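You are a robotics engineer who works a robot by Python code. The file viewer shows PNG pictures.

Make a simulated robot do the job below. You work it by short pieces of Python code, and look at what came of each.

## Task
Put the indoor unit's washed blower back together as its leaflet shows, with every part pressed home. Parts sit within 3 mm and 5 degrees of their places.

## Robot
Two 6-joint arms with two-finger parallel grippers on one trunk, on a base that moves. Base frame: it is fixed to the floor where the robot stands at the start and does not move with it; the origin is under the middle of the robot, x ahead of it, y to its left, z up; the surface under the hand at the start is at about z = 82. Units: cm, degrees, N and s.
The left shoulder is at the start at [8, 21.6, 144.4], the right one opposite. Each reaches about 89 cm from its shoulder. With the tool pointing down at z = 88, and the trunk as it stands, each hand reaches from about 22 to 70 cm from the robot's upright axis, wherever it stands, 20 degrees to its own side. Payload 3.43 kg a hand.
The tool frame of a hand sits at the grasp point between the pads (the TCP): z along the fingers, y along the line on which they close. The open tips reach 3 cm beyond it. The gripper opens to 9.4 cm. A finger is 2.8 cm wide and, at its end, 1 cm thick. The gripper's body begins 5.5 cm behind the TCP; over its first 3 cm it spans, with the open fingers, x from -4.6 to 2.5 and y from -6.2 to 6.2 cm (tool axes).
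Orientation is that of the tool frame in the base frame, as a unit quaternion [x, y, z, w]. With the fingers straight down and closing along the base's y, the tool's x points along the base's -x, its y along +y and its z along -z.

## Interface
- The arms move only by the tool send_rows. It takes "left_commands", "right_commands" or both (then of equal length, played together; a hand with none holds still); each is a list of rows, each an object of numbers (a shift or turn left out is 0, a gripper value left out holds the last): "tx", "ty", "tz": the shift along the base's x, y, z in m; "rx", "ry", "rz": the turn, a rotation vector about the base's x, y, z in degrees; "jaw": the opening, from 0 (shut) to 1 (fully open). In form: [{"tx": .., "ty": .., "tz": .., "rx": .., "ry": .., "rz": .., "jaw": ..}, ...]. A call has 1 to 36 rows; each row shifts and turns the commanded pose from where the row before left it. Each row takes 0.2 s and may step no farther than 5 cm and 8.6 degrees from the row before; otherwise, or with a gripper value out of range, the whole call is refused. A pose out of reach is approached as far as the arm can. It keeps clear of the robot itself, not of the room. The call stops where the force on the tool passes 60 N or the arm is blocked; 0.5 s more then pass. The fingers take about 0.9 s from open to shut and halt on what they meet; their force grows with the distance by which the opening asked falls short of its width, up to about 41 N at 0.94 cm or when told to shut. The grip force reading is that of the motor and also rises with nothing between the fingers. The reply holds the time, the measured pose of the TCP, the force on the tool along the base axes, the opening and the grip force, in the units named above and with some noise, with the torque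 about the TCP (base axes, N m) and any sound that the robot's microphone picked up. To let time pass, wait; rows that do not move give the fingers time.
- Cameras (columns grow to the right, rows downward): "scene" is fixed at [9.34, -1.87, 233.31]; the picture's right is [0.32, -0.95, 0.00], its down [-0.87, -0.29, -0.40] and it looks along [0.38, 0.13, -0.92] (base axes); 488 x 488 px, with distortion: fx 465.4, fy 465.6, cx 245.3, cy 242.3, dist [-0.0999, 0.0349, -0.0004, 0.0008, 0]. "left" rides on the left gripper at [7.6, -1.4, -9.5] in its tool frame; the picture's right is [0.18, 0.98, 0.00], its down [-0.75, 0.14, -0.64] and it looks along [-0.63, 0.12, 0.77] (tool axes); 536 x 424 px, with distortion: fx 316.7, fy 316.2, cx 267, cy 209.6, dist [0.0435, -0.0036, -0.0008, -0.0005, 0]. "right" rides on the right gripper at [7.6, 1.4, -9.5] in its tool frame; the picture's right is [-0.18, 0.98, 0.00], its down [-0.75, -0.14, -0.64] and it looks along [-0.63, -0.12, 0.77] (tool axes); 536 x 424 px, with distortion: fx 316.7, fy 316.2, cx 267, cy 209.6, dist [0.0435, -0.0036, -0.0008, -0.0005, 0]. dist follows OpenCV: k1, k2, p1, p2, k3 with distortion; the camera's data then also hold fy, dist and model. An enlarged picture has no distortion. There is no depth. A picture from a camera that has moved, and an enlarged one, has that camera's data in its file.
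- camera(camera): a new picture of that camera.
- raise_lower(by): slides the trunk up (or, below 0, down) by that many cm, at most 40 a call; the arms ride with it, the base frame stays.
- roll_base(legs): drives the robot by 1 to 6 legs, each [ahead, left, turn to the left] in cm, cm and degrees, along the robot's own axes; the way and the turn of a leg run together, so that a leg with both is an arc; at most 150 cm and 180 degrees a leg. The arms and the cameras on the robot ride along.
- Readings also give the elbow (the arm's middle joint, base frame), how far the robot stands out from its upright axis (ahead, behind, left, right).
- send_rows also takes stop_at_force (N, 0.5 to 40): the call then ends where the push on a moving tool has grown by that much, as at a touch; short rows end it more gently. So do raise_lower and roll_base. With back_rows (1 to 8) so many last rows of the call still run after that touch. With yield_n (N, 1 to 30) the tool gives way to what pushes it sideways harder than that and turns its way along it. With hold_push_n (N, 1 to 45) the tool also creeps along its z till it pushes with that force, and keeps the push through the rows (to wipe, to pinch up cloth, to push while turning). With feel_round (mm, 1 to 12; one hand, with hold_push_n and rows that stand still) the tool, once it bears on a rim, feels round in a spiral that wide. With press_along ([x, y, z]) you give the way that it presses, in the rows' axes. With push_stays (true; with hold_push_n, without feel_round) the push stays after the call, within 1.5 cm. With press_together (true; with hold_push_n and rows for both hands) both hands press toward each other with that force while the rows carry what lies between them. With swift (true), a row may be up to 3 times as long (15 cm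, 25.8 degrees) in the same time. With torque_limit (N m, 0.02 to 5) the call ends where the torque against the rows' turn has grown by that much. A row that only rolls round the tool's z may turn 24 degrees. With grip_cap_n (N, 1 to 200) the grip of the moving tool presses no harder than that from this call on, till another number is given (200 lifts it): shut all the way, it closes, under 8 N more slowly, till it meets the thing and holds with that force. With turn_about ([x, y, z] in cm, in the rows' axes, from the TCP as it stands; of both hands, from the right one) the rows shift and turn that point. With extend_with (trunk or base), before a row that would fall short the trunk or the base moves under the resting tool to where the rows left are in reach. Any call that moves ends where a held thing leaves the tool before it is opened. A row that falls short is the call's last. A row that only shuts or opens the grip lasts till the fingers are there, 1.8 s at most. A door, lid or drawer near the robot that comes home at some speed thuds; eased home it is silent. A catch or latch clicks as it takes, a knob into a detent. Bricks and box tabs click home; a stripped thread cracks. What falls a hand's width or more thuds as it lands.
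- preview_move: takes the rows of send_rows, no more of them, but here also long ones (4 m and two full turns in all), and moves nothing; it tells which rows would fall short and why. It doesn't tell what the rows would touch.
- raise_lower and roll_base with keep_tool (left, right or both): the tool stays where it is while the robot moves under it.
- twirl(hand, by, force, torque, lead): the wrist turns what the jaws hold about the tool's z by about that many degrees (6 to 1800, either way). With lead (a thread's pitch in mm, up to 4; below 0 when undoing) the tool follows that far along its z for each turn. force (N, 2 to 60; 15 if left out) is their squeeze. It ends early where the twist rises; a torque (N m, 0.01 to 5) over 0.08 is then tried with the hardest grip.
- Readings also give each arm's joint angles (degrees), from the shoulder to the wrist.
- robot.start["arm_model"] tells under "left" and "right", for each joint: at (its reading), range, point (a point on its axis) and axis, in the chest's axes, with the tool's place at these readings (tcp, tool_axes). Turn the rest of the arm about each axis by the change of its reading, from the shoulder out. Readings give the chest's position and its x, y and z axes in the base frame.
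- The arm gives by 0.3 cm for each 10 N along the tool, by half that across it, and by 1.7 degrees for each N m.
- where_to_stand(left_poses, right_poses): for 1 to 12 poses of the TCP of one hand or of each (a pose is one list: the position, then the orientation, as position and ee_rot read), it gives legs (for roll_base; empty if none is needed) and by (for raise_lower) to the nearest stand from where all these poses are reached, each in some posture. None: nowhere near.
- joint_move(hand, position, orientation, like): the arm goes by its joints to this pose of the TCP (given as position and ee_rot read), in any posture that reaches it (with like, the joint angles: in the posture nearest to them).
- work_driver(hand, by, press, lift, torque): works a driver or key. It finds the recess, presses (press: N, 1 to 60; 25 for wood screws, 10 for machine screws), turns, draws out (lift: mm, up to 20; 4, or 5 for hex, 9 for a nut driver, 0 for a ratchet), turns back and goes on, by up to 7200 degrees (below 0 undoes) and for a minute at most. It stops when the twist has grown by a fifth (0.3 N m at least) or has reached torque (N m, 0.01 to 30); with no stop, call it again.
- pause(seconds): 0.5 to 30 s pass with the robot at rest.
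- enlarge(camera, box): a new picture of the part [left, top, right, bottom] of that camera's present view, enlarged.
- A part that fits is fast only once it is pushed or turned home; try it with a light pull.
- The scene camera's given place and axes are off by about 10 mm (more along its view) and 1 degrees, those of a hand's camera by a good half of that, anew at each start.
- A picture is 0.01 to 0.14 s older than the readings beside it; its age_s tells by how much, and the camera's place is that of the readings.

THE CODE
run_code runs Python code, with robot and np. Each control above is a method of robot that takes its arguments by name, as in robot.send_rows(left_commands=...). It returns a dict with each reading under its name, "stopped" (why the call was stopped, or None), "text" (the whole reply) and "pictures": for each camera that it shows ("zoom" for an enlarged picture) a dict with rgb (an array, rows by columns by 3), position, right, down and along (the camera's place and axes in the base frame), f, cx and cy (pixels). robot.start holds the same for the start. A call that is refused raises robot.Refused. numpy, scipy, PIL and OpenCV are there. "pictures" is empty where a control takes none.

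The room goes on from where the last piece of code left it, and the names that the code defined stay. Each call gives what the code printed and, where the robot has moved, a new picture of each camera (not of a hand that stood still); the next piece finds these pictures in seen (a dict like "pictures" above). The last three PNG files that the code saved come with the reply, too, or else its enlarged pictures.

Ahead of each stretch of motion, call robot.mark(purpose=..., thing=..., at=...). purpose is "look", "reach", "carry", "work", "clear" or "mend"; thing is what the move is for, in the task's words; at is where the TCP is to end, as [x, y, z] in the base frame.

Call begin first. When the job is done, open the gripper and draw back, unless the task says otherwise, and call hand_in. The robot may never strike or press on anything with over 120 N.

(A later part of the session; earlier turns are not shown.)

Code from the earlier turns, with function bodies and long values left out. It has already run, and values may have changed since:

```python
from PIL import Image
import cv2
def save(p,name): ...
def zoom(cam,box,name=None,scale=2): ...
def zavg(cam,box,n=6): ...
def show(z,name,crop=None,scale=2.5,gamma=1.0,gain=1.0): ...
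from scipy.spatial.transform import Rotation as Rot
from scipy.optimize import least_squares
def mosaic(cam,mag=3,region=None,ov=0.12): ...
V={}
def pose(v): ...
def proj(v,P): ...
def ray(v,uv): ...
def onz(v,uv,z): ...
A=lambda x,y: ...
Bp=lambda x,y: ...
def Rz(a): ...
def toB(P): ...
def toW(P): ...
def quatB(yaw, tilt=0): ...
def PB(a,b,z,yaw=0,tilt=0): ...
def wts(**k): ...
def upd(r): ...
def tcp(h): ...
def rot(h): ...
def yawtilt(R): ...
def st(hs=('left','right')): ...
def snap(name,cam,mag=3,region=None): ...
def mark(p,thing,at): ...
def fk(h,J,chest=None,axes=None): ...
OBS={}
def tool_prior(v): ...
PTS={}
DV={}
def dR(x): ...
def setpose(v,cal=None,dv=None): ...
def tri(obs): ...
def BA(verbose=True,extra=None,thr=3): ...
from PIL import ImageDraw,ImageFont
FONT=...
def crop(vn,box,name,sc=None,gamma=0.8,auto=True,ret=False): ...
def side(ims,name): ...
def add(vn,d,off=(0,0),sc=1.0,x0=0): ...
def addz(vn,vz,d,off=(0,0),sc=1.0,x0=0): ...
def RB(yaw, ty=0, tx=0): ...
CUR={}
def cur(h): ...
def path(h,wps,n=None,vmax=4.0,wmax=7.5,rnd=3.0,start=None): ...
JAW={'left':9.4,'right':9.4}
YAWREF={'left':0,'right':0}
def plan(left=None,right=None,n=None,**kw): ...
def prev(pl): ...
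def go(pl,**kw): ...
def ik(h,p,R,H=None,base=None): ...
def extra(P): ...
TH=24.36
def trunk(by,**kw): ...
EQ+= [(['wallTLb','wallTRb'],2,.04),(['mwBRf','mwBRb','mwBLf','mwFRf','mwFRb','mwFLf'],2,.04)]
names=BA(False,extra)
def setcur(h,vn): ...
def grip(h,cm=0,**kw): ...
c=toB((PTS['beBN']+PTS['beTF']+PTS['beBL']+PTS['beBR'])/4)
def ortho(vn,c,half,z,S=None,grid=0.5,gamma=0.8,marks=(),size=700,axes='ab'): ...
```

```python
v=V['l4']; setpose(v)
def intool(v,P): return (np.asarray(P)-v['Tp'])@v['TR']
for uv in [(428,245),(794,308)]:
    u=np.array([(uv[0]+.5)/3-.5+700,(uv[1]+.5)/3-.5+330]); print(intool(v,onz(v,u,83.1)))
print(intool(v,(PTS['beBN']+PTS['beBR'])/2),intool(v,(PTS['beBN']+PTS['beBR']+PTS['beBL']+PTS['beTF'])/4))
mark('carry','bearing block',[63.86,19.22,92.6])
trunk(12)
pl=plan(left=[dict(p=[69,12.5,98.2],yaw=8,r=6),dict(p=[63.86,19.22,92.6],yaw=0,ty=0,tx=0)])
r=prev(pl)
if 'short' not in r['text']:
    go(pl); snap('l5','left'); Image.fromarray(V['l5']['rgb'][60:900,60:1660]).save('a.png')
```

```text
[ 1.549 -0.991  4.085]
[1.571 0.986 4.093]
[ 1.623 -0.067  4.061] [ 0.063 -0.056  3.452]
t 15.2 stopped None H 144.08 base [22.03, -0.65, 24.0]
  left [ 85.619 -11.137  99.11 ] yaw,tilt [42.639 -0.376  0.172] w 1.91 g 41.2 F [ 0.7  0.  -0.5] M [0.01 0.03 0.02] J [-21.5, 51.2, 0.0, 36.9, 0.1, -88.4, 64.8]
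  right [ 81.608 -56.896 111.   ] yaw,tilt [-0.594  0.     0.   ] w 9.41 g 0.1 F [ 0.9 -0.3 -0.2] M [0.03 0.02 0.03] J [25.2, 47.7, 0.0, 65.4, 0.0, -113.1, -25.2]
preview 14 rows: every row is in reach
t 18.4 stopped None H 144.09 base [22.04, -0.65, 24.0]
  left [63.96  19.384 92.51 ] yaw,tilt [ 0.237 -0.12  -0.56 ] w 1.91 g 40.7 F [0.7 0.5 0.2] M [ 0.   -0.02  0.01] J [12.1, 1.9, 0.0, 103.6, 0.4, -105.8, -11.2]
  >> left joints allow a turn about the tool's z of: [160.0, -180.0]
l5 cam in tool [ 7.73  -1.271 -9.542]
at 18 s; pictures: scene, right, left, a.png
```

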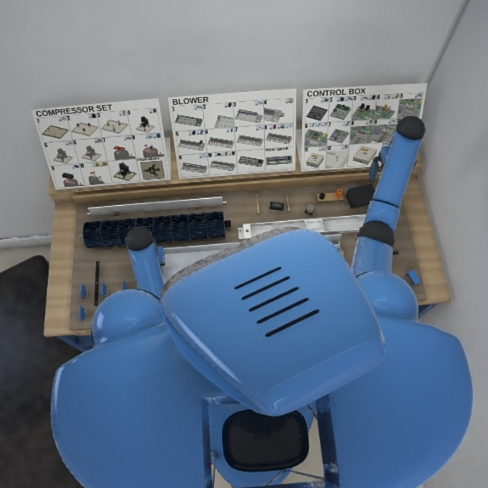

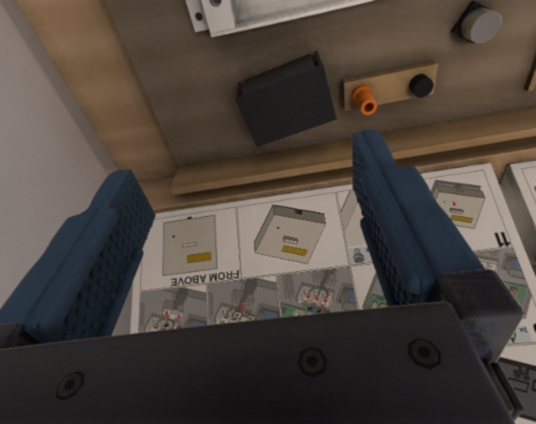

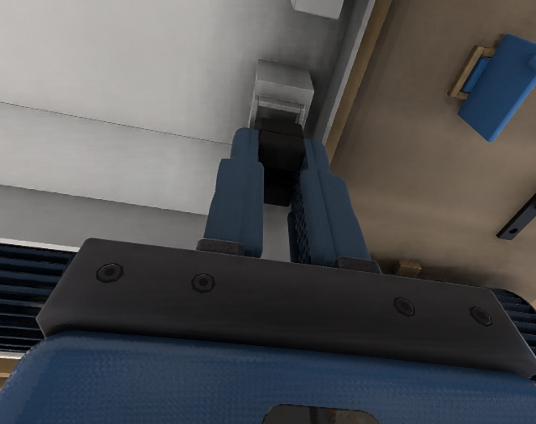

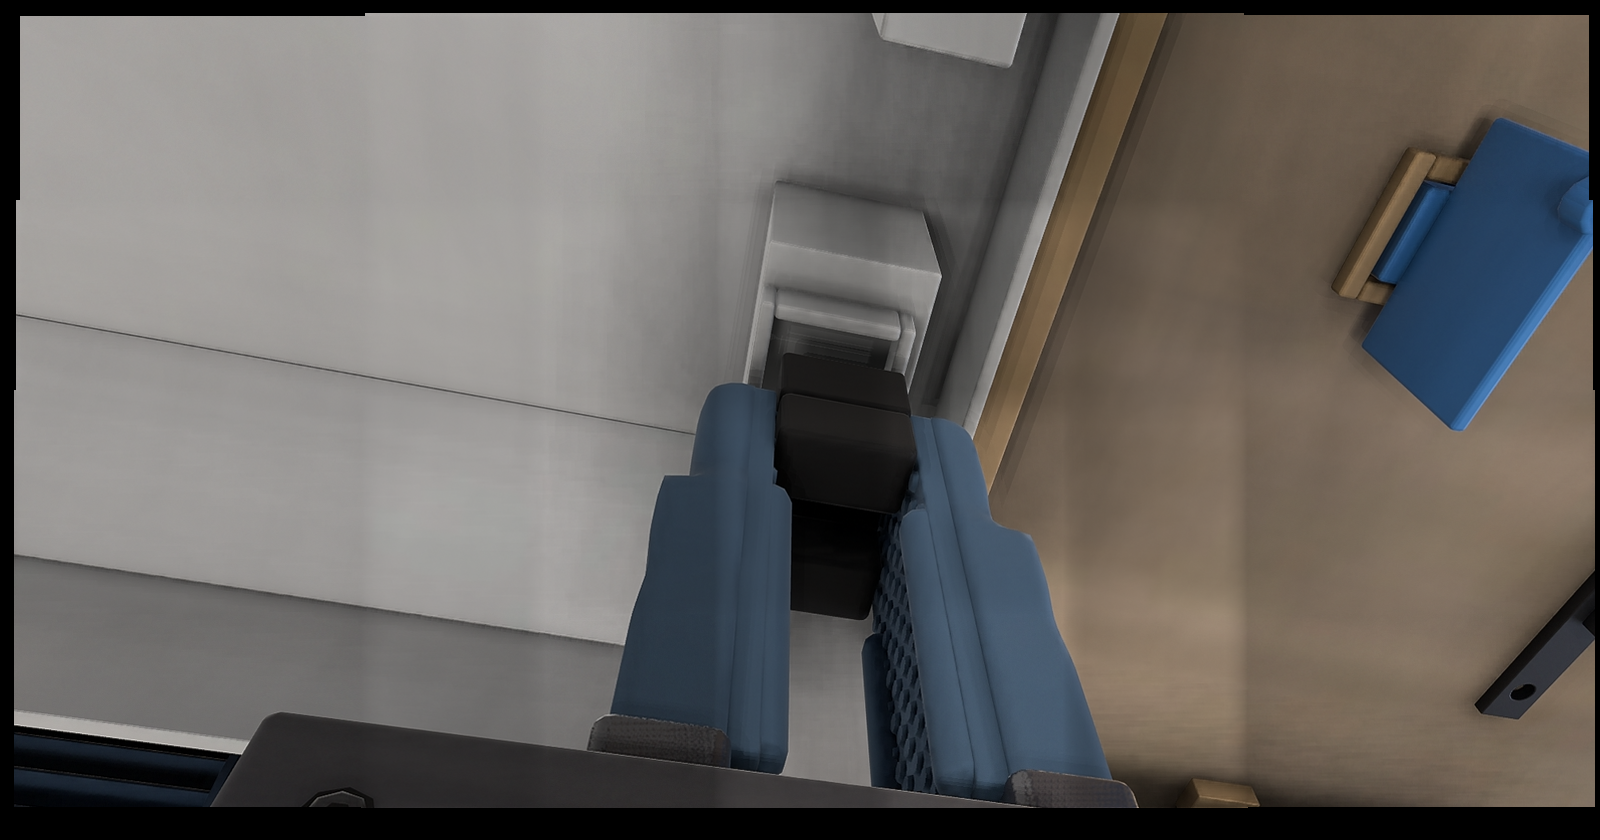

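```python
add('l5',dict(postLBL=(1011,68),postLBR=(881,38),vbk3=(1460,431),l1h3=(1523,691),l1cR=(1475,706),l1cL=(1518,718),pedFL=(941,274),pedFR=(769,240),pedFLlow=(924,212),pedFRlow=(777,181),v3holdB=(1332,291)),(60,60))
add('l0',dict(pedFL=(999,325),pedFR=(883,351),pedFLlow=(988,280),pedFRlow=(882,305),v3holdB=(1319,190)))
add('l4',dict(st1B=(3*84+61-60+0,3*143+62-60)),(60,60)); OBS.pop(('l4','st1B'))
names=BA(False,extra)
print(DV['l5'],toB(V['l5']['Tp']),yawtilt(Rot.from_matrix(V['l5']['TR'])))
for k in ('pedFL','pedFR','pedFLlow','pedFRlow','pedBL','pedBR','postLBL','postLBR'): print(k,toB(PTS[k]))
v=V['l5']
foot=[toB(v['Tp']+v['TR']@np.array([1.58,y,4.08])) for y in (-1,1)]; print(foot)
side([ortho('l5',(63.0,19.3),2.5,87.5,marks=[f[:2] for f in foot]),ortho('l0',(63.0,19.3),2.5,87.5)],'a.png')
```

```text
left [ 0.183 -0.442 -0.693  0.094 -0.187 -0.24 ] +- [0.06 0.04 0.12 0.13 0.17 0.08]
right [ 0.224  0.919  0.777 -0.329 -0.448 -0.464] +- [0.05 0.03 0.11 0.08 0.11 0.07]
scene [ 0.459 -0.695 -0.899  0.363 -0.122  0.781] +- [0.38 0.36 0.25 0.12 0.15 0.06]
finger [1.376 0.042 2.994] cost 64.49398541824425 232
  res s0 blkFL [0.3 3. ]
  res s1 pedBR [ 1.7 -1.4]
[-0.001 -0.012 -0.025 -0.004 -0.009  0.004] [63.927 19.408 92.497] (np.float64(0.20131713271999924), np.float64(-0.15055995719248216), np.float64(-0.3962566947031557))
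pedFL [61.216 20.803 86.871]
pedFR [61.36  17.925 86.451]
pedFLlow [61.294 20.882 83.204]
pedFRlow [61.265 17.956 83.294]
pedBL [66.314 20.798 86.999]
pedBR [66.369 17.938 86.865]
postLBL [57.778 20.311 89.851]
postLBR [57.8   18.754 89.73 ]
[array([62.34 , 18.375, 88.428]), array([62.332, 20.375, 88.414])]
at 18 s; pictures: a.png
```

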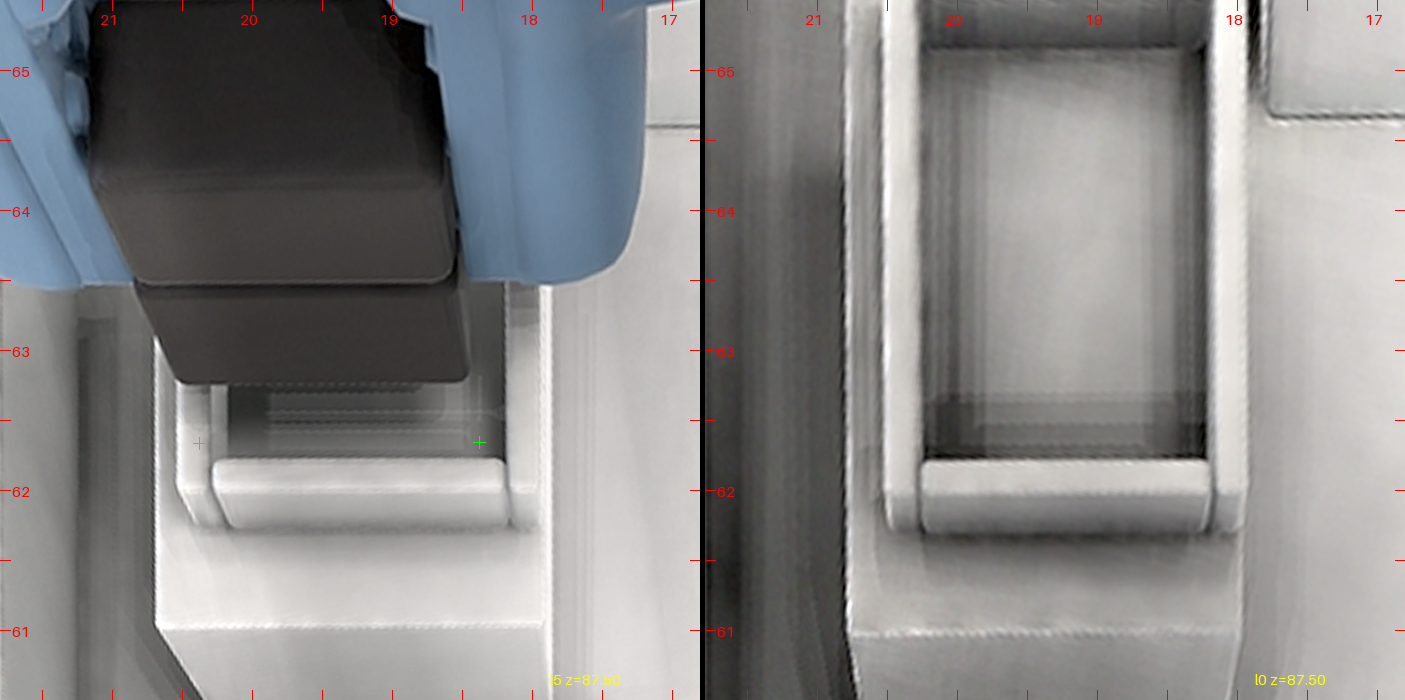

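```python
def line(d,step):
    n=max(1,int(np.ceil(np.linalg.norm(d)/step-1e-6))); w=toW(np.array(d,float))/100/n
    return [dict(tx=float(w[0]),ty=float(w[1]),tz=float(w[2])) for _ in range(n)]
def send(h,rows,**kw):
    r=upd(robot.send_rows(**{h+'_commands':rows},**kw)); CUR.pop(h,None); st((h,)); return r
def insert(h,wp,depth,force,step=0.1,n=3,dirn=(0,0,-1),**kw):
    rows,K=path(h,[wp],n)
    YAWREF[h]=K[3]
    return send(h,rows+line(np.array(dirn)*depth,step)+[{},{}],stop_at_force=force,**kw)
setcur('left','l5')
mark('carry','bearing block',[63.87,19.24,90.98])
r=insert('left',dict(p=[63.87,19.24,91.8],yaw=-0.1,ty=0,tx=0),1.2,10)
```

```text
t 21.0 stopped stopped in row 10 (left hand): the force on the tool changed by as much as was asked; the commanded pose now lies on the row's line, as far along as the tool got H 144.24 base [22.04, -0.65, 24.0]
  left [63.763 19.265 91.72 ] yaw,tilt [-0.234 -0.063  0.248] w 1.91 g 41.2 F [-1.6  0.6 -0.2] M [0.03 0.05 0.05] J [11.3, 1.6, 0.0, 102.6, -0.2, -104.3, -11.0]
  >> left joints allow a turn about the tool's z of: [160.0, -180.0]
  >> stopped in row 10 (left hand): the force on the tool changed by as much as was asked; the commanded pose now lies on the row's line, as far along as the tool got
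at 21 s; pictures: scene, left
```

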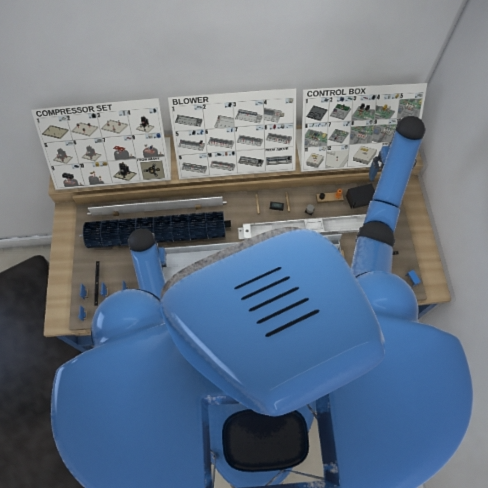

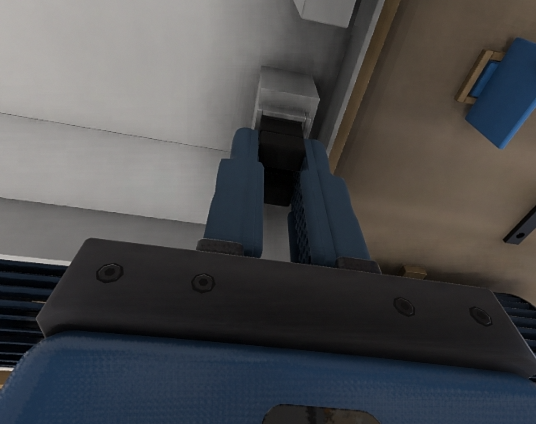

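```python
snap('l6','left',6,[235,60,325,200]); v=V['l6']; setpose(v)
print(toB(v['Tp']),yawtilt(Rot.from_matrix(v['TR'])))
foot=[toB(v['Tp']+v['TR']@np.array([1.58,y,4.08])) for y in (-1,1)]; print(foot)
side([ortho('l6',(62.6,19.3),1.75,87.5,marks=[f[:2] for f in foot],gamma=0.6),ortho('l5',(62.6,19.3),1.75,87.5,gamma=0.6)],'a.png')
```

```text
l6 cam in tool [ 7.651 -1.534 -9.378]
[63.754 19.24  91.701] (np.float64(-0.2728392831815034), np.float64(-0.008796859977701462), np.float64(0.22081898244083997))
[array([62.169, 18.264, 87.617]), array([62.179, 20.264, 87.625])]
at 21 s; pictures: a.png
```

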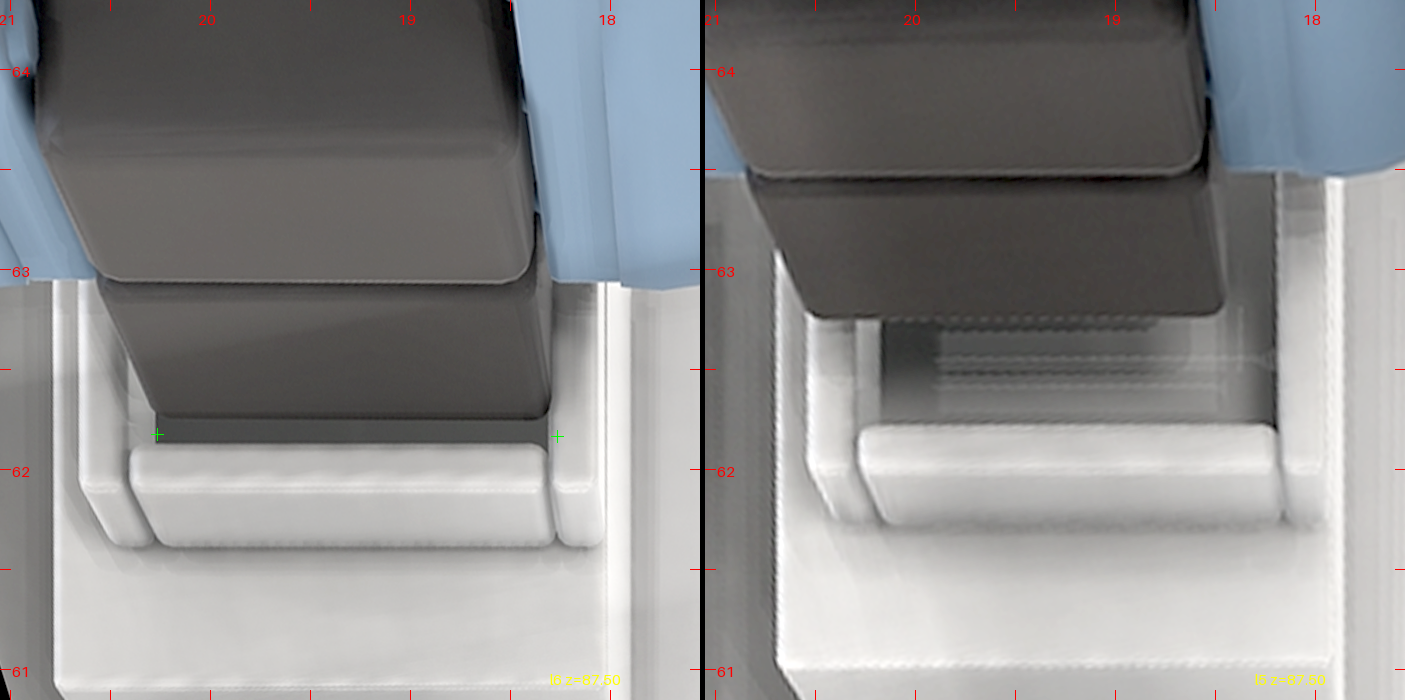

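```python
mark('work','bearing block',[63.87,19.24,90.98])
r=send('left',line([0,0.085,-0.05],1))
r=send('left',[{}]*5,hold_push_n=25,feel_round=2)
```

```text
t 21.2 stopped None H 144.24 base [22.03, -0.65, 24.0]
  left [63.767 19.274 91.73 ] yaw,tilt [-0.234 -0.112  0.024] w 1.91 g 41.0 F [-4.2 -2.5  1.2] M [-0.07  0.09 -0.04] J [11.4, 1.6, 0.0, 102.6, -0.1, -104.3, -11.1]
  >> left joints allow a turn about the tool's z of: [160.0, -180.0]
t 24.3 stopped stopped in row 5 (left hand): it sank and bears again, or is held from two sides; the commanded pose is now the measured one H 144.22 base [22.04, -0.65, 24.0]
  left [63.828 19.312 91.18 ] yaw,tilt [ 0.238 -0.2    0.16 ] w 1.91 g 41.2 F [-2.2 -0.7  8.8] M [-0.06  0.08 -0.02] J [11.4, 1.5, 0.0, 101.5, -0.3, -103.3, -10.8]
  >> left joints allow a turn about the tool's z of: [160.0, -180.0]
  >> the left tool went since the first touch: [-0.04, 0.06, -0.64]
  >> stopped in row 5 (left hand): it sank and bears again, or is held from two sides; the commanded pose is now the measured one
at 24 s; pictures: scene, left
```

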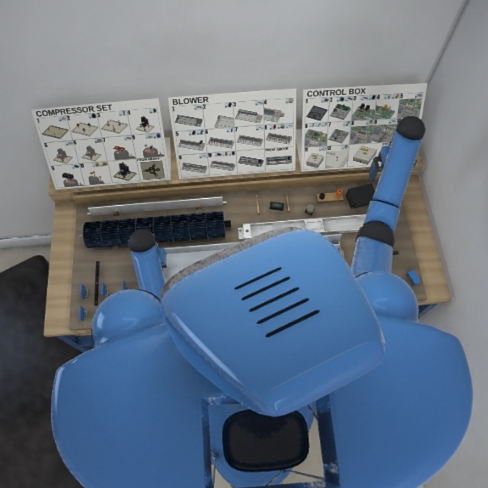

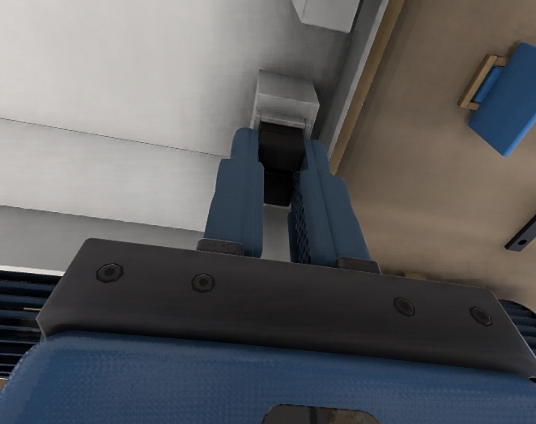

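```python
snap('l7','left',6,[235,60,325,200]); v=V['l7']; setpose(v)
side([ortho('l7',(62.6,19.3),1.75,87.5,gamma=0.6),ortho('l6',(62.6,19.3),1.75,87.5,gamma=0.6)],'a.png')
r=send('left',line([0,0,0.3],0.1)+[{},{},{}],stop_at_force=12)
```

```text
l7 cam in tool [ 7.639 -1.43  -9.328]
t 25.6 stopped None H 144.24 base [22.04, -0.65, 24.0]
  left [63.836 19.33  91.2  ] yaw,tilt [ 0.238 -0.288  0.296] w 1.91 g 41.0 F [-2.6 -1.8 -0.4] M [-0.08  0.05 -0.05] J [11.4, 1.6, 0.0, 101.5, -0.3, -103.3, -10.8]
  >> left joints allow a turn about the tool's z of: [160.0, -180.0]
at 26 s; pictures: scene, a.png
```

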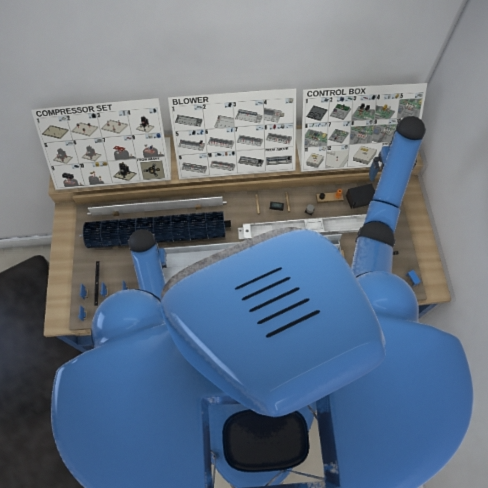

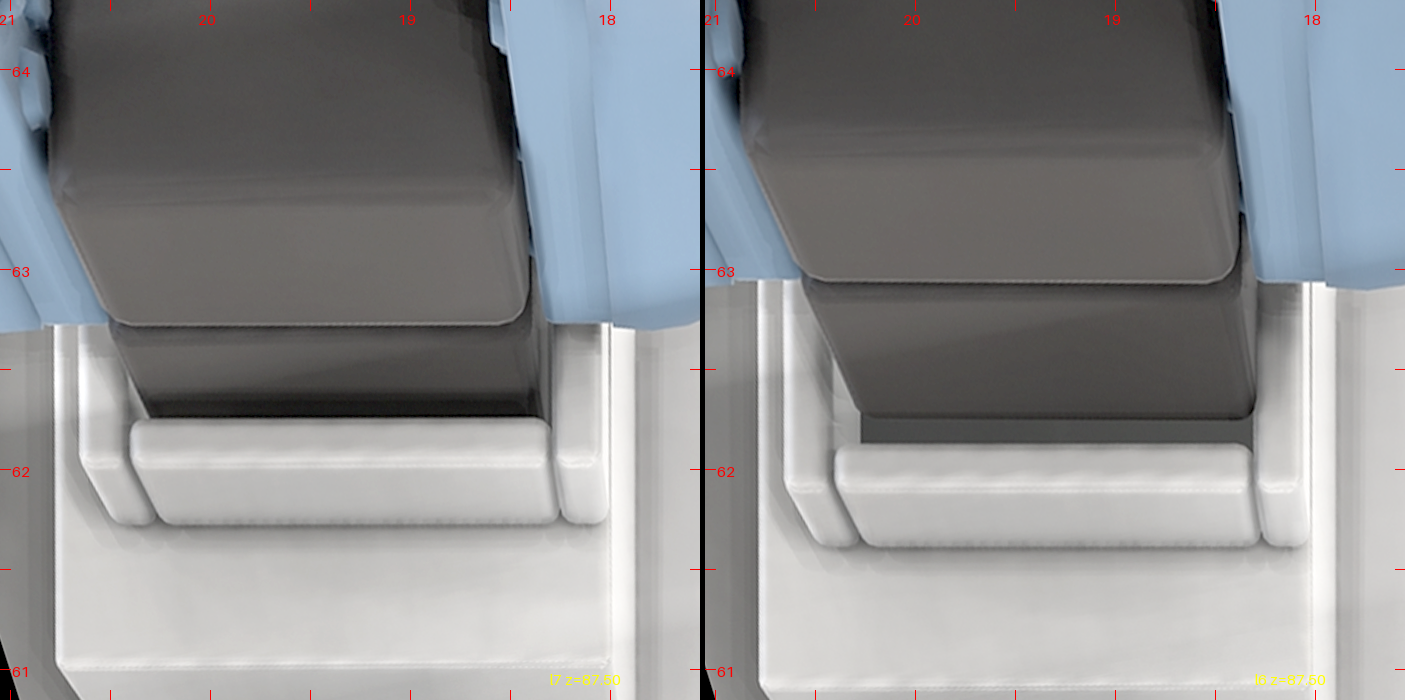

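```python
r=send('left',line([0,0,0.16],0.08)+[{},{},{}],stop_at_force=8)
```

```text
t 26.8 stopped None H 144.25 base [22.03, -0.65, 24.0]
  left [63.785 19.266 91.29 ] yaw,tilt [ 0.238 -0.288  0.296] w 1.91 g 40.4 F [-2.5 -2.  -2.6] M [-0.07  0.12 -0.04] J [11.4, 1.6, 0.0, 101.7, -0.3, -103.6, -10.8]
  >> left joints allow a turn about the tool's z of: [160.0, -180.0]
at 27 s; pictures: scene
```

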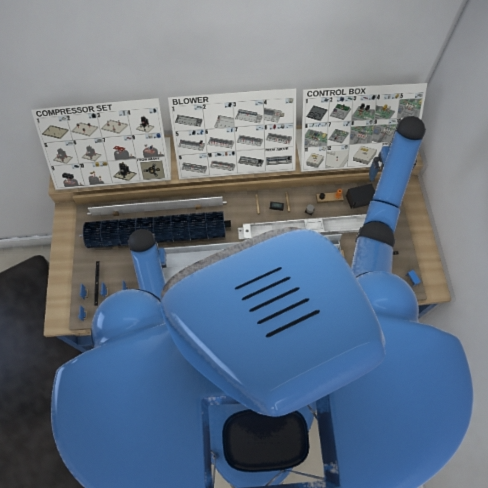

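```python
snap('l8','left',6,[235,90,325,160]); 
r=send('left',line([-0.03,-0.03,-0.5],0.17)+[{},{},{}])
r=send('left',line([0,0,-0.6],0.15)+[{},{},{}])
snap('l9','left',6,[235,90,325,160])
side([ortho('l8',(62.6,19.3),1.25,87.5,gamma=0.6),ortho('l9',(62.6,19.3),1.25,87.5,gamma=0.6)],'a.png')
```

```text
l8 cam in tool [ 7.577 -1.431 -9.46 ]
t 28.1 stopped None H 144.25 base [22.03, -0.66, 24.0]
  left [63.869 19.305 91.1  ] yaw,tilt [ 0.238 -0.288  0.296] w 1.91 g 40.9 F [-5.8 -0.6  5.6] M [-0.02  0.1  -0.02] J [11.4, 1.7, 0.0, 101.2, -0.4, -103.2, -10.7]
  >> left joints allow a turn about the tool's z of: [160.0, -180.0]
t 29.6 stopped None H 144.02 base [22.04, -0.65, 24.0]
  left [63.86  19.309 91.09 ] yaw,tilt [ 0.238 -0.176  0.272] w 1.91 g 40.4 F [-5.3 -0.3 17.3] M [-0.13  0.18 -0.07] J [11.5, 1.7, 0.0, 101.1, -0.3, -102.9, -10.8]
  >> left joints allow a turn about the tool's z of: [160.0, -180.0]
l9 cam in tool [ 7.722 -1.36  -9.443]
at 30 s; pictures: scene, a.png
```

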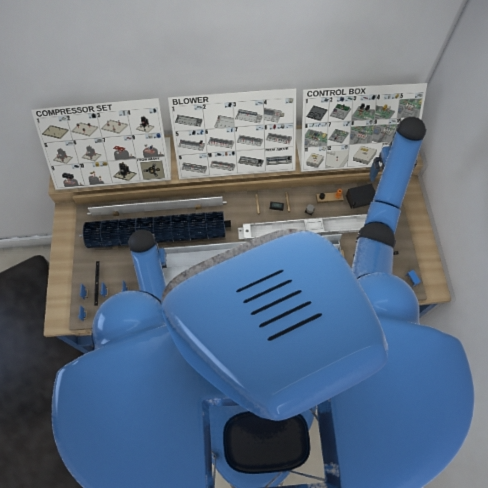

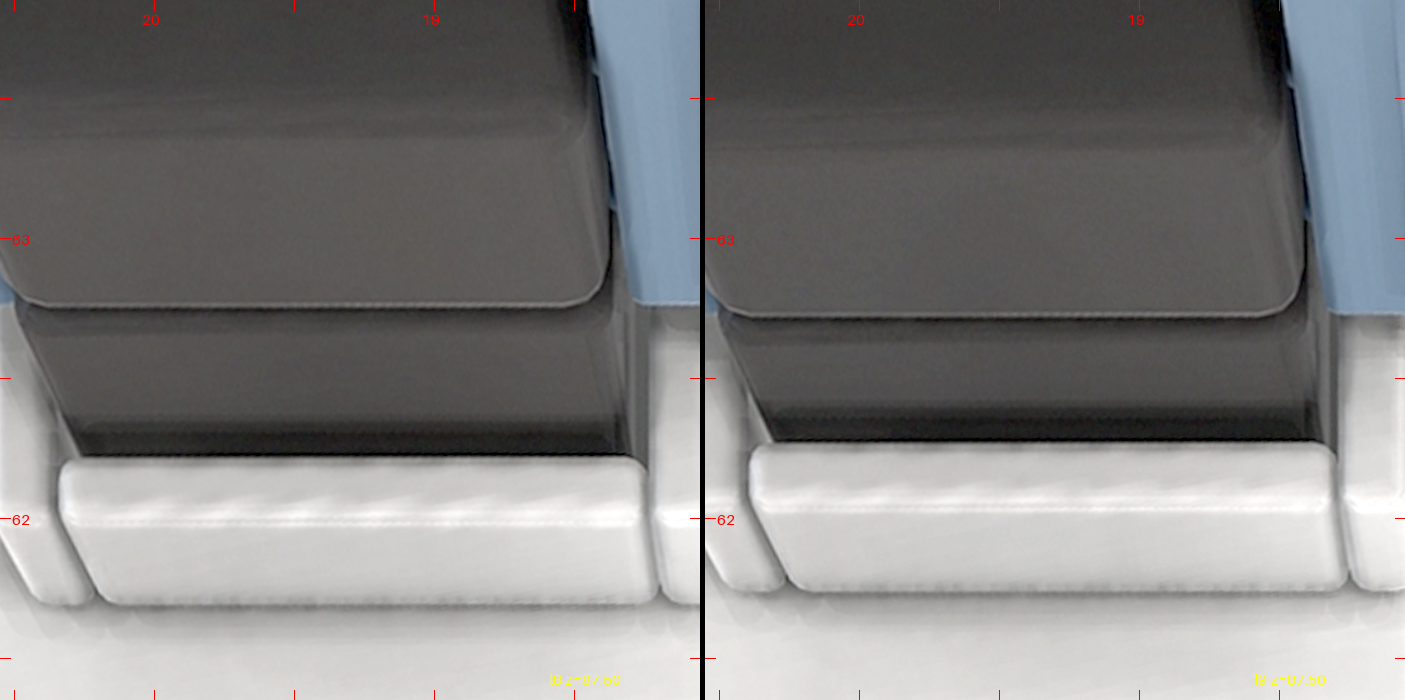

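```python
r=send('left',line([-0.05,0,-0.7],0.18)+[{},{},{}])
snap('l9b','left',6,[235,90,325,160])
side([ortho('l9',(62.6,19.3),1.25,87.5,gamma=0.6),ortho('l9b',(62.6,19.3),1.25,87.5,gamma=0.6)],'a.png')
```

```text
t 31.1 stopped None H 144.25 base [22.03, -0.65, 24.0]
  left [63.865 19.296 91.07 ] yaw,tilt [ 0.126 -0.04   0.36 ] w 1.91 g 40.7 F [-6.9 -0.1 32.2] M [-0.1   0.32 -0.02] J [11.5, 1.9, 0.0, 100.7, -0.3, -102.7, -10.8]
  >> left joints allow a turn about the tool's z of: [160.0, -180.0]
l9b cam in tool [ 7.692 -1.495 -9.484]
at 31 s; pictures: scene, a.png
```

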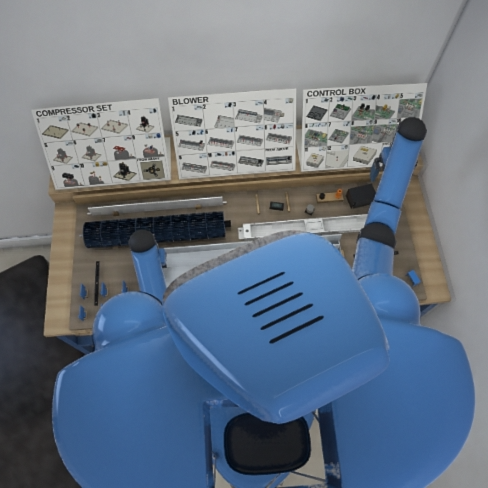

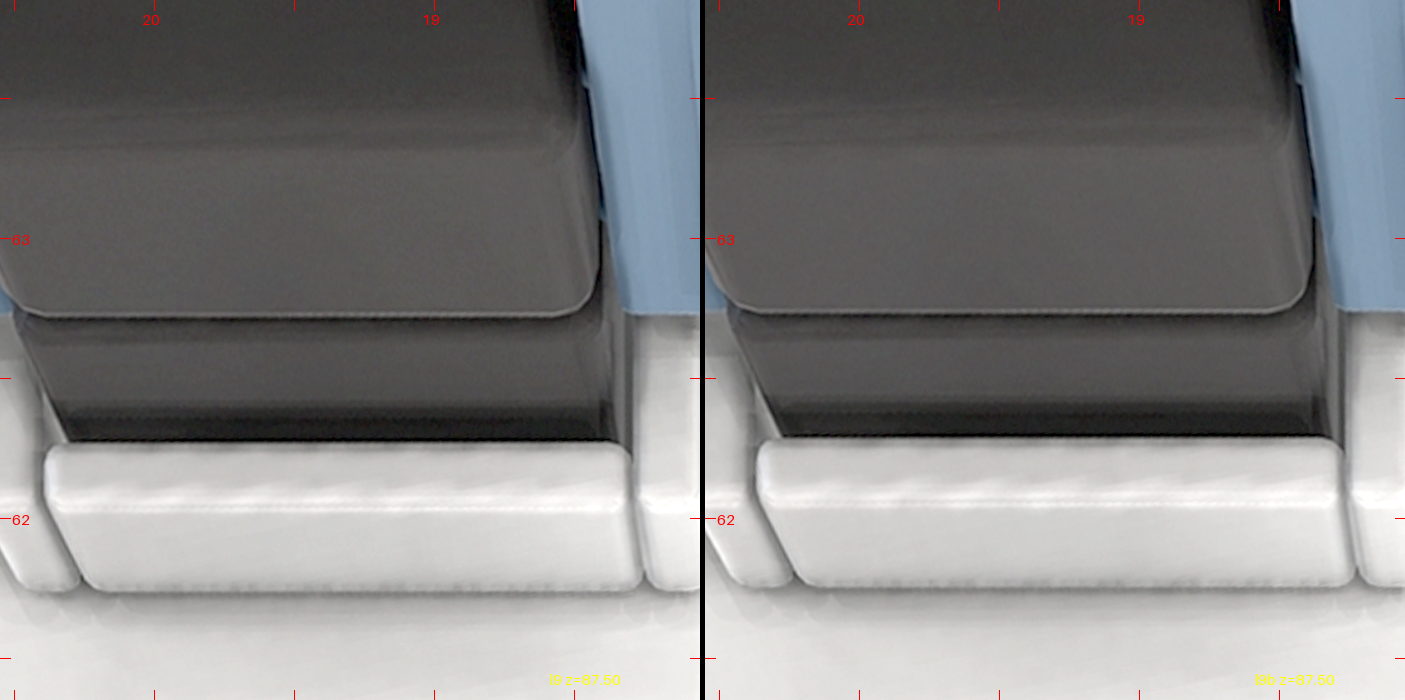

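```python
r=send('left',line([0,0,1.45],0.5)+line([0,0,0.25],0.09)+[{},{},{}])
snap('l9c','left',6,[235,90,325,160])
side([ortho('l9b',(62.6,19.3),1.25,87.5,gamma=0.6),ortho('l9c',(62.6,19.3),1.25,87.5,gamma=0.6)],'a.png')
```

```text
t 33.0 stopped None H 144.28 base [22.04, -0.65, 24.0]
  left [63.773 19.238 91.31 ] yaw,tilt [ 0.238 -0.04   0.36 ] w 1.91 g 41.0 F [-0.9  0.3 -0.7] M [0.01 0.05 0.  ] J [11.3, 1.4, 0.0, 102.0, -0.4, -103.5, -10.6]
  >> left joints allow a turn about the tool's z of: [160.0, -180.0]
l9c cam in tool [ 7.488 -1.387 -9.524]
at 33 s; pictures: scene, a.png
```

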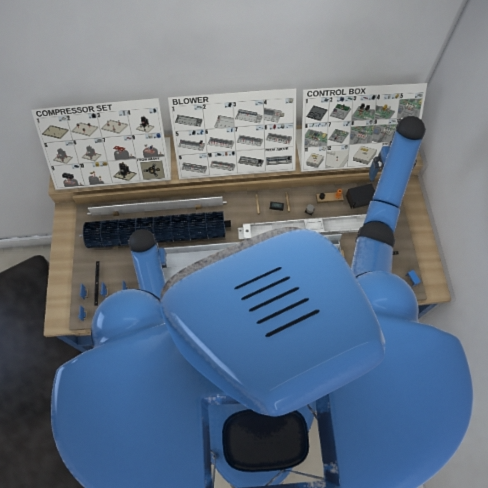

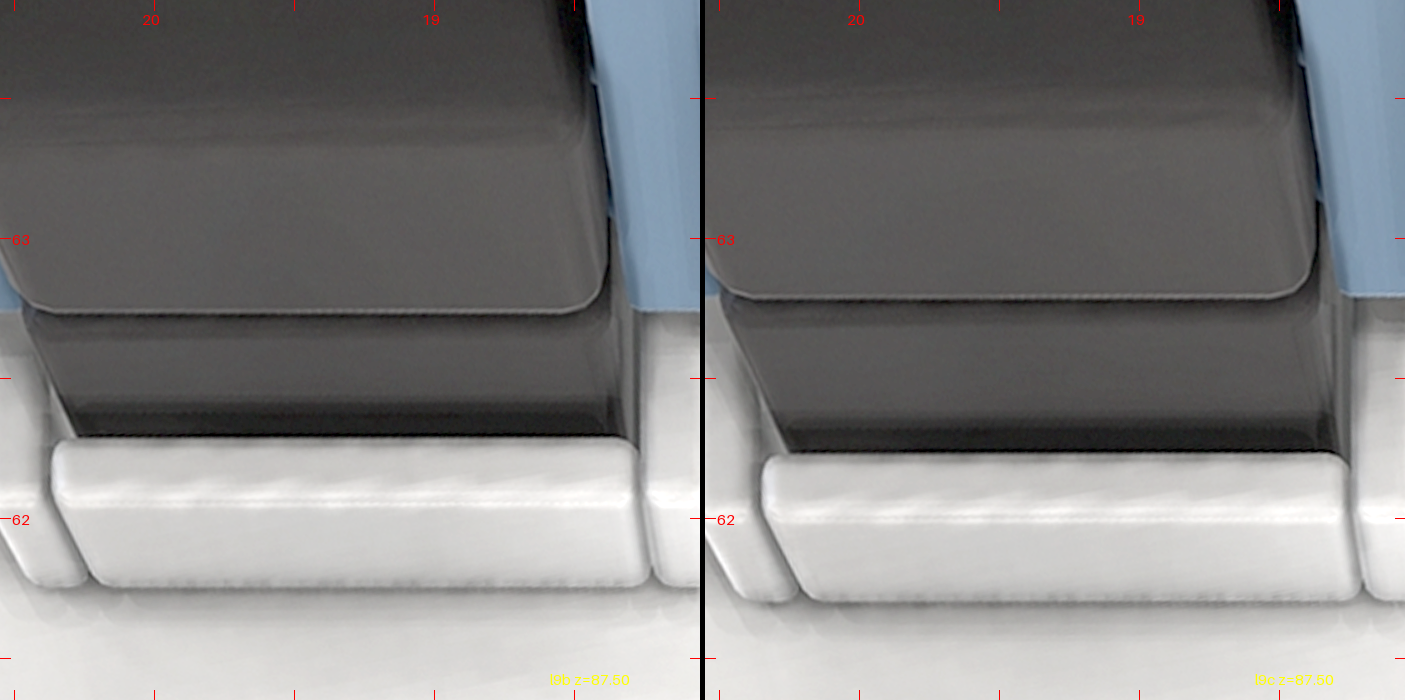

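```python
r=send('left',line([0,0,-0.6],0.2)+[{},{}])
# generic edge fitting
def gray(v):
    if 'g' not in v: v['g']=cv2.GaussianBlur(np.sqrt(v['rgb'].astype(np.float32)+4)*16,(0,0),0.8)
    return v['g']
def samp(v,uv):
    uv=uv.astype(np.float32); return cv2.remap(gray(v),uv[...,0],uv[...,1],cv2.INTER_LINEAR)
def edges(v,P,T,rad,minstr=4,pol=0):
    """P bench points, T tangents; returns found uv, normals, ok"""
    u=proj(v,toW(P)); u2=proj(v,toW(P+T*0.01)); t=u2-u; t/=np.linalg.norm(t,axis=1,keepdims=True)+1e-12; n=np.stack([-t[:,1],t[:,0]],1)
    s=np.arange(-rad-1,rad+1.01,0.5); prof=0
    for k in (-2,-1,0,1,2): prof=prof+samp(v,u[:,None]+n[:,None]*s[None,:,None]+t[:,None]*k)/5
    d=prof[:,2:]-prof[:,:-2]; g=np.linalg.norm(d,axis=2)/np.sqrt(3); s=s[1:-1]
    if pol: g=g*(np.sign(d.sum(2))==pol)
    i=np.clip(g.argmax(1),1,len(s)-2); r_=np.arange(len(P)); a,b,c=g[r_,i-1],g[r_,i],g[r_,i+1]
    off=s[i]+0.25*(a-c)/np.minimum(a-2*b+c,-1e-6)
    H,W=v['rgb'].shape[:2]; ok=(b>minstr)&(np.abs(off)<rad)&(u[:,0]>0)&(u[:,0]<W)&(u[:,1]>0)&(u[:,1]<H)&(prof.min((1,2))>33)
    return u+n*off[:,None],n,ok
def fit(model,x0,views,rads=(8,4,2.5),prior=None,minstr=4,fs=0.8,quiet=False):
    """model(x,vn)->(P,T)"""
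    x=np.array(x0,float)
    for rad in rads:
        F={}
        for vn in views:
            v=V[vn]; setpose(v); P,T=model(x,vn); k=(v['mag']/3 if v['cam']!='scene' else 0.6)
            F[vn]=edges(v,P,T,rad*k,minstr)+(k,)
        def res(y):
            o=[(((proj(V[vn],toW(model(y,vn)[0]))-F[vn][0])*F[vn][1]).sum(1)/F[vn][3])[F[vn][2]] for vn in views]
            o.append((y-x0)/(np.array(prior) if prior is not None else 10.0))
            return np.concatenate(o)
        s=least_squares(res,x,loss='cauchy',f_scale=max(fs,rad/4)); x=s.x
    if not quiet: print('fit',x,'n',{vn:int(F[vn][2].sum()) for vn in views},'med',np.median(np.abs(s.fun)).round(2))
    return x
def overlay(vn,P,box=None,size=700,gamma=0.7,col='lime',pad=25):
    v=V[vn]; setpose(v); u=proj(v,toW(P))
    if box is None:
        H,W=v['rgb'].shape[:2]; lo=np.maximum(u.min(0)-pad,0); hi=np.minimum(u.max(0)+pad,[W,H]); box=[int(lo[0]),int(lo[1]),int(hi[0]),int(hi[1])]
    sc=size/max(box[2]-box[0],box[3]-box[1]); im=crop(vn,box,None,sc,gamma,ret=True); d=ImageDraw.Draw(im)
    for q in (u-box[:2]+.5)*sc-.5: d.ellipse([q[0]-1,q[1]-1,q[0]+1,q[1]+1],fill=col)
    d.text((4,4),'%s %s x%.2f'%(vn,box[:2],sc),fill='yellow',font=FONT)
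    return im
def circ(c,r,ax,a0=0,a1=360,n=60):
    t=np.radians(np.linspace(a0,a1,n,endpoint=False)); e1,e2={'b':([1,0,0],[0,0,1]),'z':([1,0,0],[0,1,0]),'a':([0,1,0],[0,0,1])}[ax]; e1,e2=np.array(e1),np.array(e2)
    return np.array(c)+r*(np.cos(t)[:,None]*e1+np.sin(t)[:,None]*e2),-np.sin(t)[:,None]*e1+np.cos(t)[:,None]*e2
def seg(p,q,n=20,m=0.08):
    p,q=np.array(p,float),np.array(q,float); t=np.linspace(m,1-m,n)[:,None]; return p+(q-p)*t,np.repeat([(q-p)/np.linalg.norm(q-p)],n,0)
def cat(*L): return np.concatenate([l[0] for l in L]),np.concatenate([l[1] for l in L])
def mfan(x,vn):
    a,z,b,R,bh,rh,ri=x
    return cat(circ([a,b,z],R,'b',n=120),circ([a,bh,z],rh,'b',n=50),circ([a,bh,z],ri,'b',n=30))
x=fit(mfan,[79.5,87.6,-4.45,4.5,-6.67,1.2,0.5],['l2','l3','r1'],(12,8,4,2.5))
side([overlay(vn,mfan(x,vn)[0],size=560) for vn in ('l2','l3','r1')],'a.png')
```

```text
t 34.1 stopped None H 144.23 base [22.03, -0.65, 24.0]
  left [63.798 19.271 91.04 ] yaw,tilt [0.237 0.072 0.336] w 1.91 g 40.8 F [-1.6  0.1  9.5] M [-0.09  0.12 -0.03] J [11.4, 1.5, 0.0, 101.5, -0.4, -102.9, -10.7]
  >> left joints allow a turn about the tool's z of: [160.0, -180.0]
fit [79.528 87.605 -4.378  4.696 -6.687  1.188  0.508] n {'l2': 152, 'l3': 118, 'r1': 93} med 0.47
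at 34 s; pictures: scene, a.png
```

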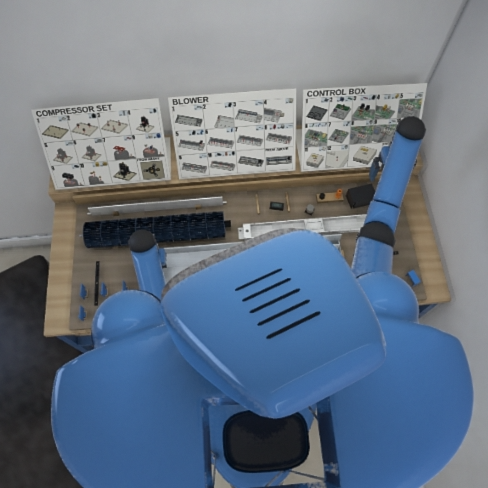

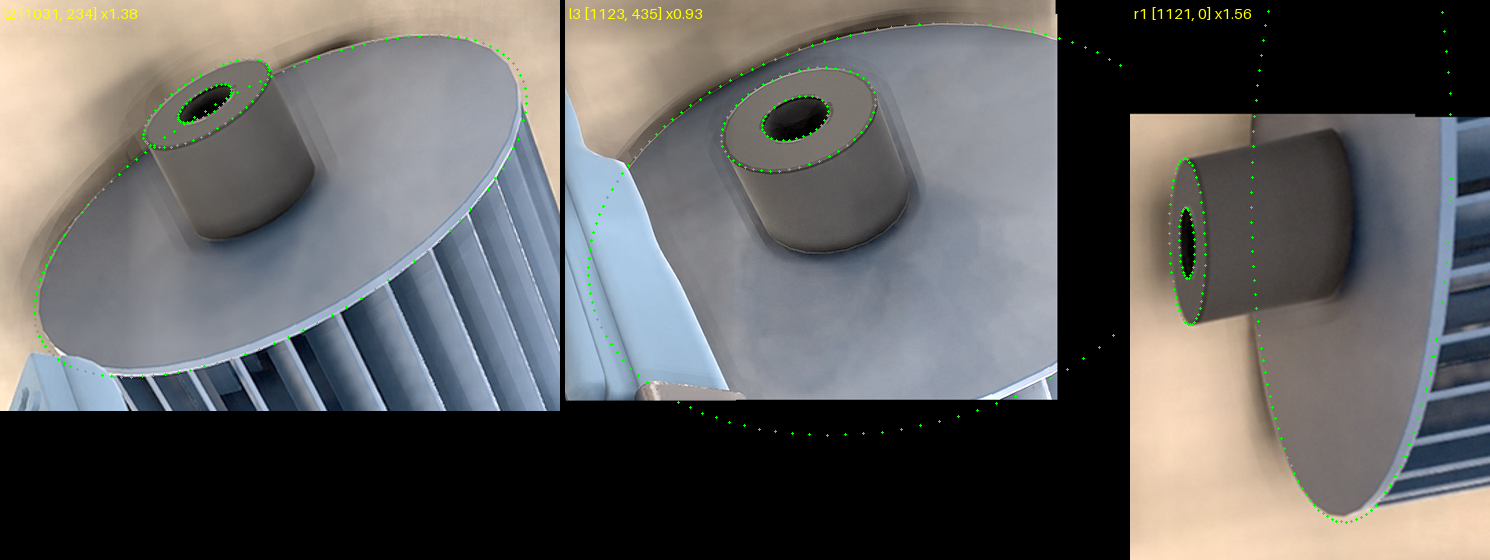

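```python
def mfan(x,vn):
    a,z,b,R,t=x
    return cat(circ([a,b,z],R,'b',n=160),circ([a,b+t,z],R,'b',20,170,n=50))
for R_ in (4.5,4.6):
    x=fit(mfan,[79.53,87.6,-4.5,R_,0.2],['l2','l3','r1'],(5,3,2),minstr=3)
side([overlay(vn,mfan(x,vn)[0],size=750) for vn in ('l2','r1')],'a.png')
side([ortho('s1',(79.5,20),(6,28),87.6,S=28,grid=1)],'b.png')
```

```text
fit [79.518 87.591 -4.464  4.583  0.198] n {'l2': 181, 'l3': 65, 'r1': 107} med 0.37
fit [79.518 87.592 -4.465  4.583  0.198] n {'l2': 181, 'l3': 64, 'r1': 107} med 0.37
at 34 s; pictures: a.png, b.png
```

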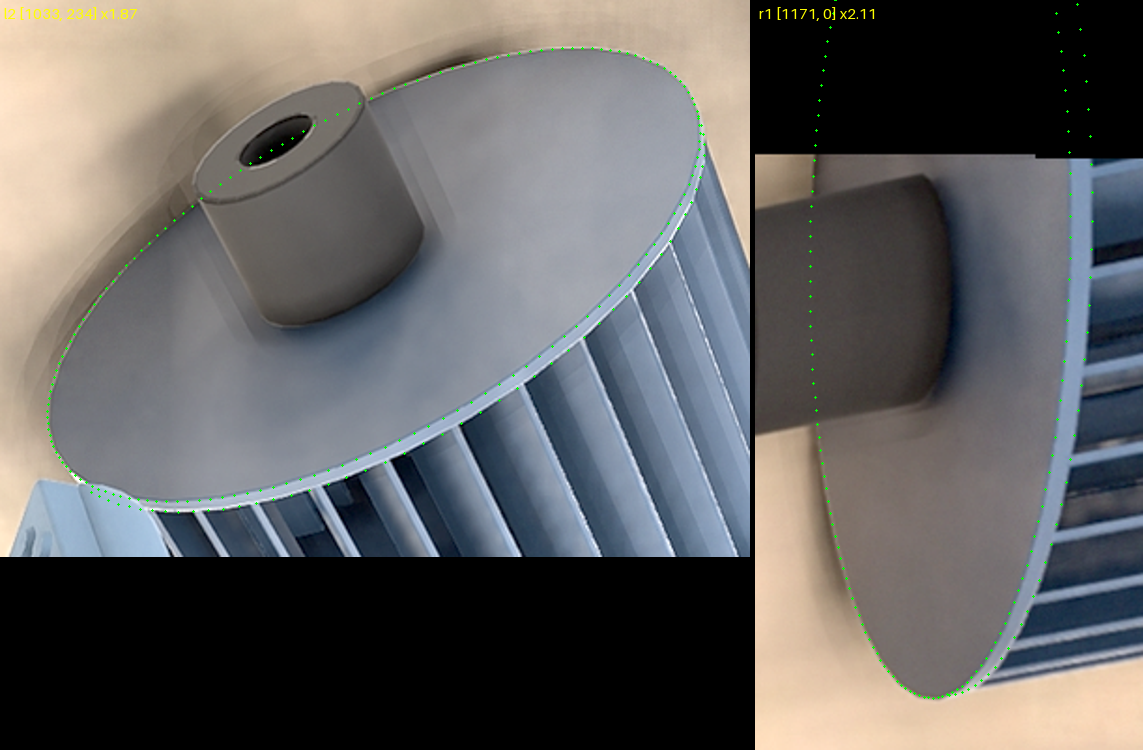

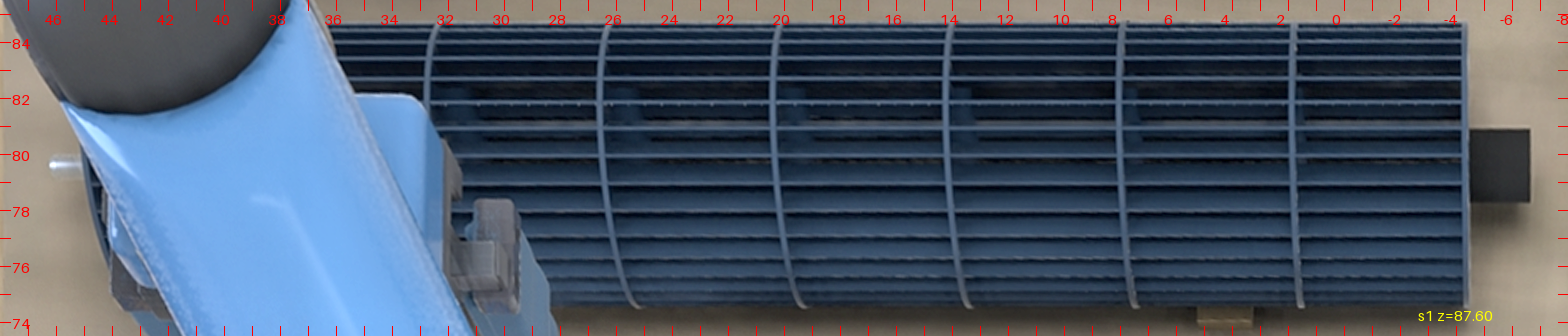

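```python
def yawtilt(R):
    M=Rz(TH).T@R.as_matrix()
    tx=np.degrees(np.arctan2(M[1,2],-M[2,2])); ty=np.degrees(np.arcsin(M[0,2]))
    N=(Rot.from_euler('x',tx,degrees=True)*Rot.from_euler('y',-ty,degrees=True)).as_matrix().T@M
    return float(np.degrees(np.arctan2(-N[1,0],-N[0,0]))),float(ty),float(tx)
print(yawtilt(RB(-70,15,3)))
def toolplane(v,uv,ax,val):
    d=v['Rc']@np.array([(uv[0]-v['cx'])/v['f'],(uv[1]-v['cy'])/v['f'],1]); return v['pc']+d*(val-v['pc'][ax])/d[ax]
v=V['l2']
for n,uv in dict(tipin=(687,376),tipout=(612,385),stepin=(593,457),stepout=(553,459),mid=(533,520),root=(465,694),rootin=(650,755),rail=(688,487),railstart=(675,468),carriage=(430,728)).items():
    print(n,toolplane(v,np.array(uv)+60,0,1.4)+[0,v['w']/2,0])
# left end of the fan
def mfanL(x,vn):
    a,z,b=x
    return cat(*[circ([a+(79.52-a)*k/8,b-k*(b+4.46)/8,z+(87.6-z)*k/8],4.6,'b',10,170,n=30) for k in range(0,1)])
side([ortho('s0',(79.5,43),(6,6),87.6,grid=1),ortho('l1',(79.5,34),(8,8),87.6,grid=1)],'a.png')
```

```text
(-70.0, 14.999999999999998, 3.000000000000001)
tipin [ 1.4   -0.054  2.956]
tipout [ 1.4   -1.048  2.265]
stepin [ 1.4   -0.98   0.282]
stepout [ 1.4   -1.433  0.082]
mid [ 1.4   -1.388 -1.251]
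root [ 1.4   -1.386 -4.05 ]
rootin [ 1.4    0.321 -4.484]
rail [ 1.4    0.242 -0.047]
railstart [1.4   0.04  0.345]
carriage [ 1.4   -1.558 -4.502]
at 34 s; pictures: a.png
```

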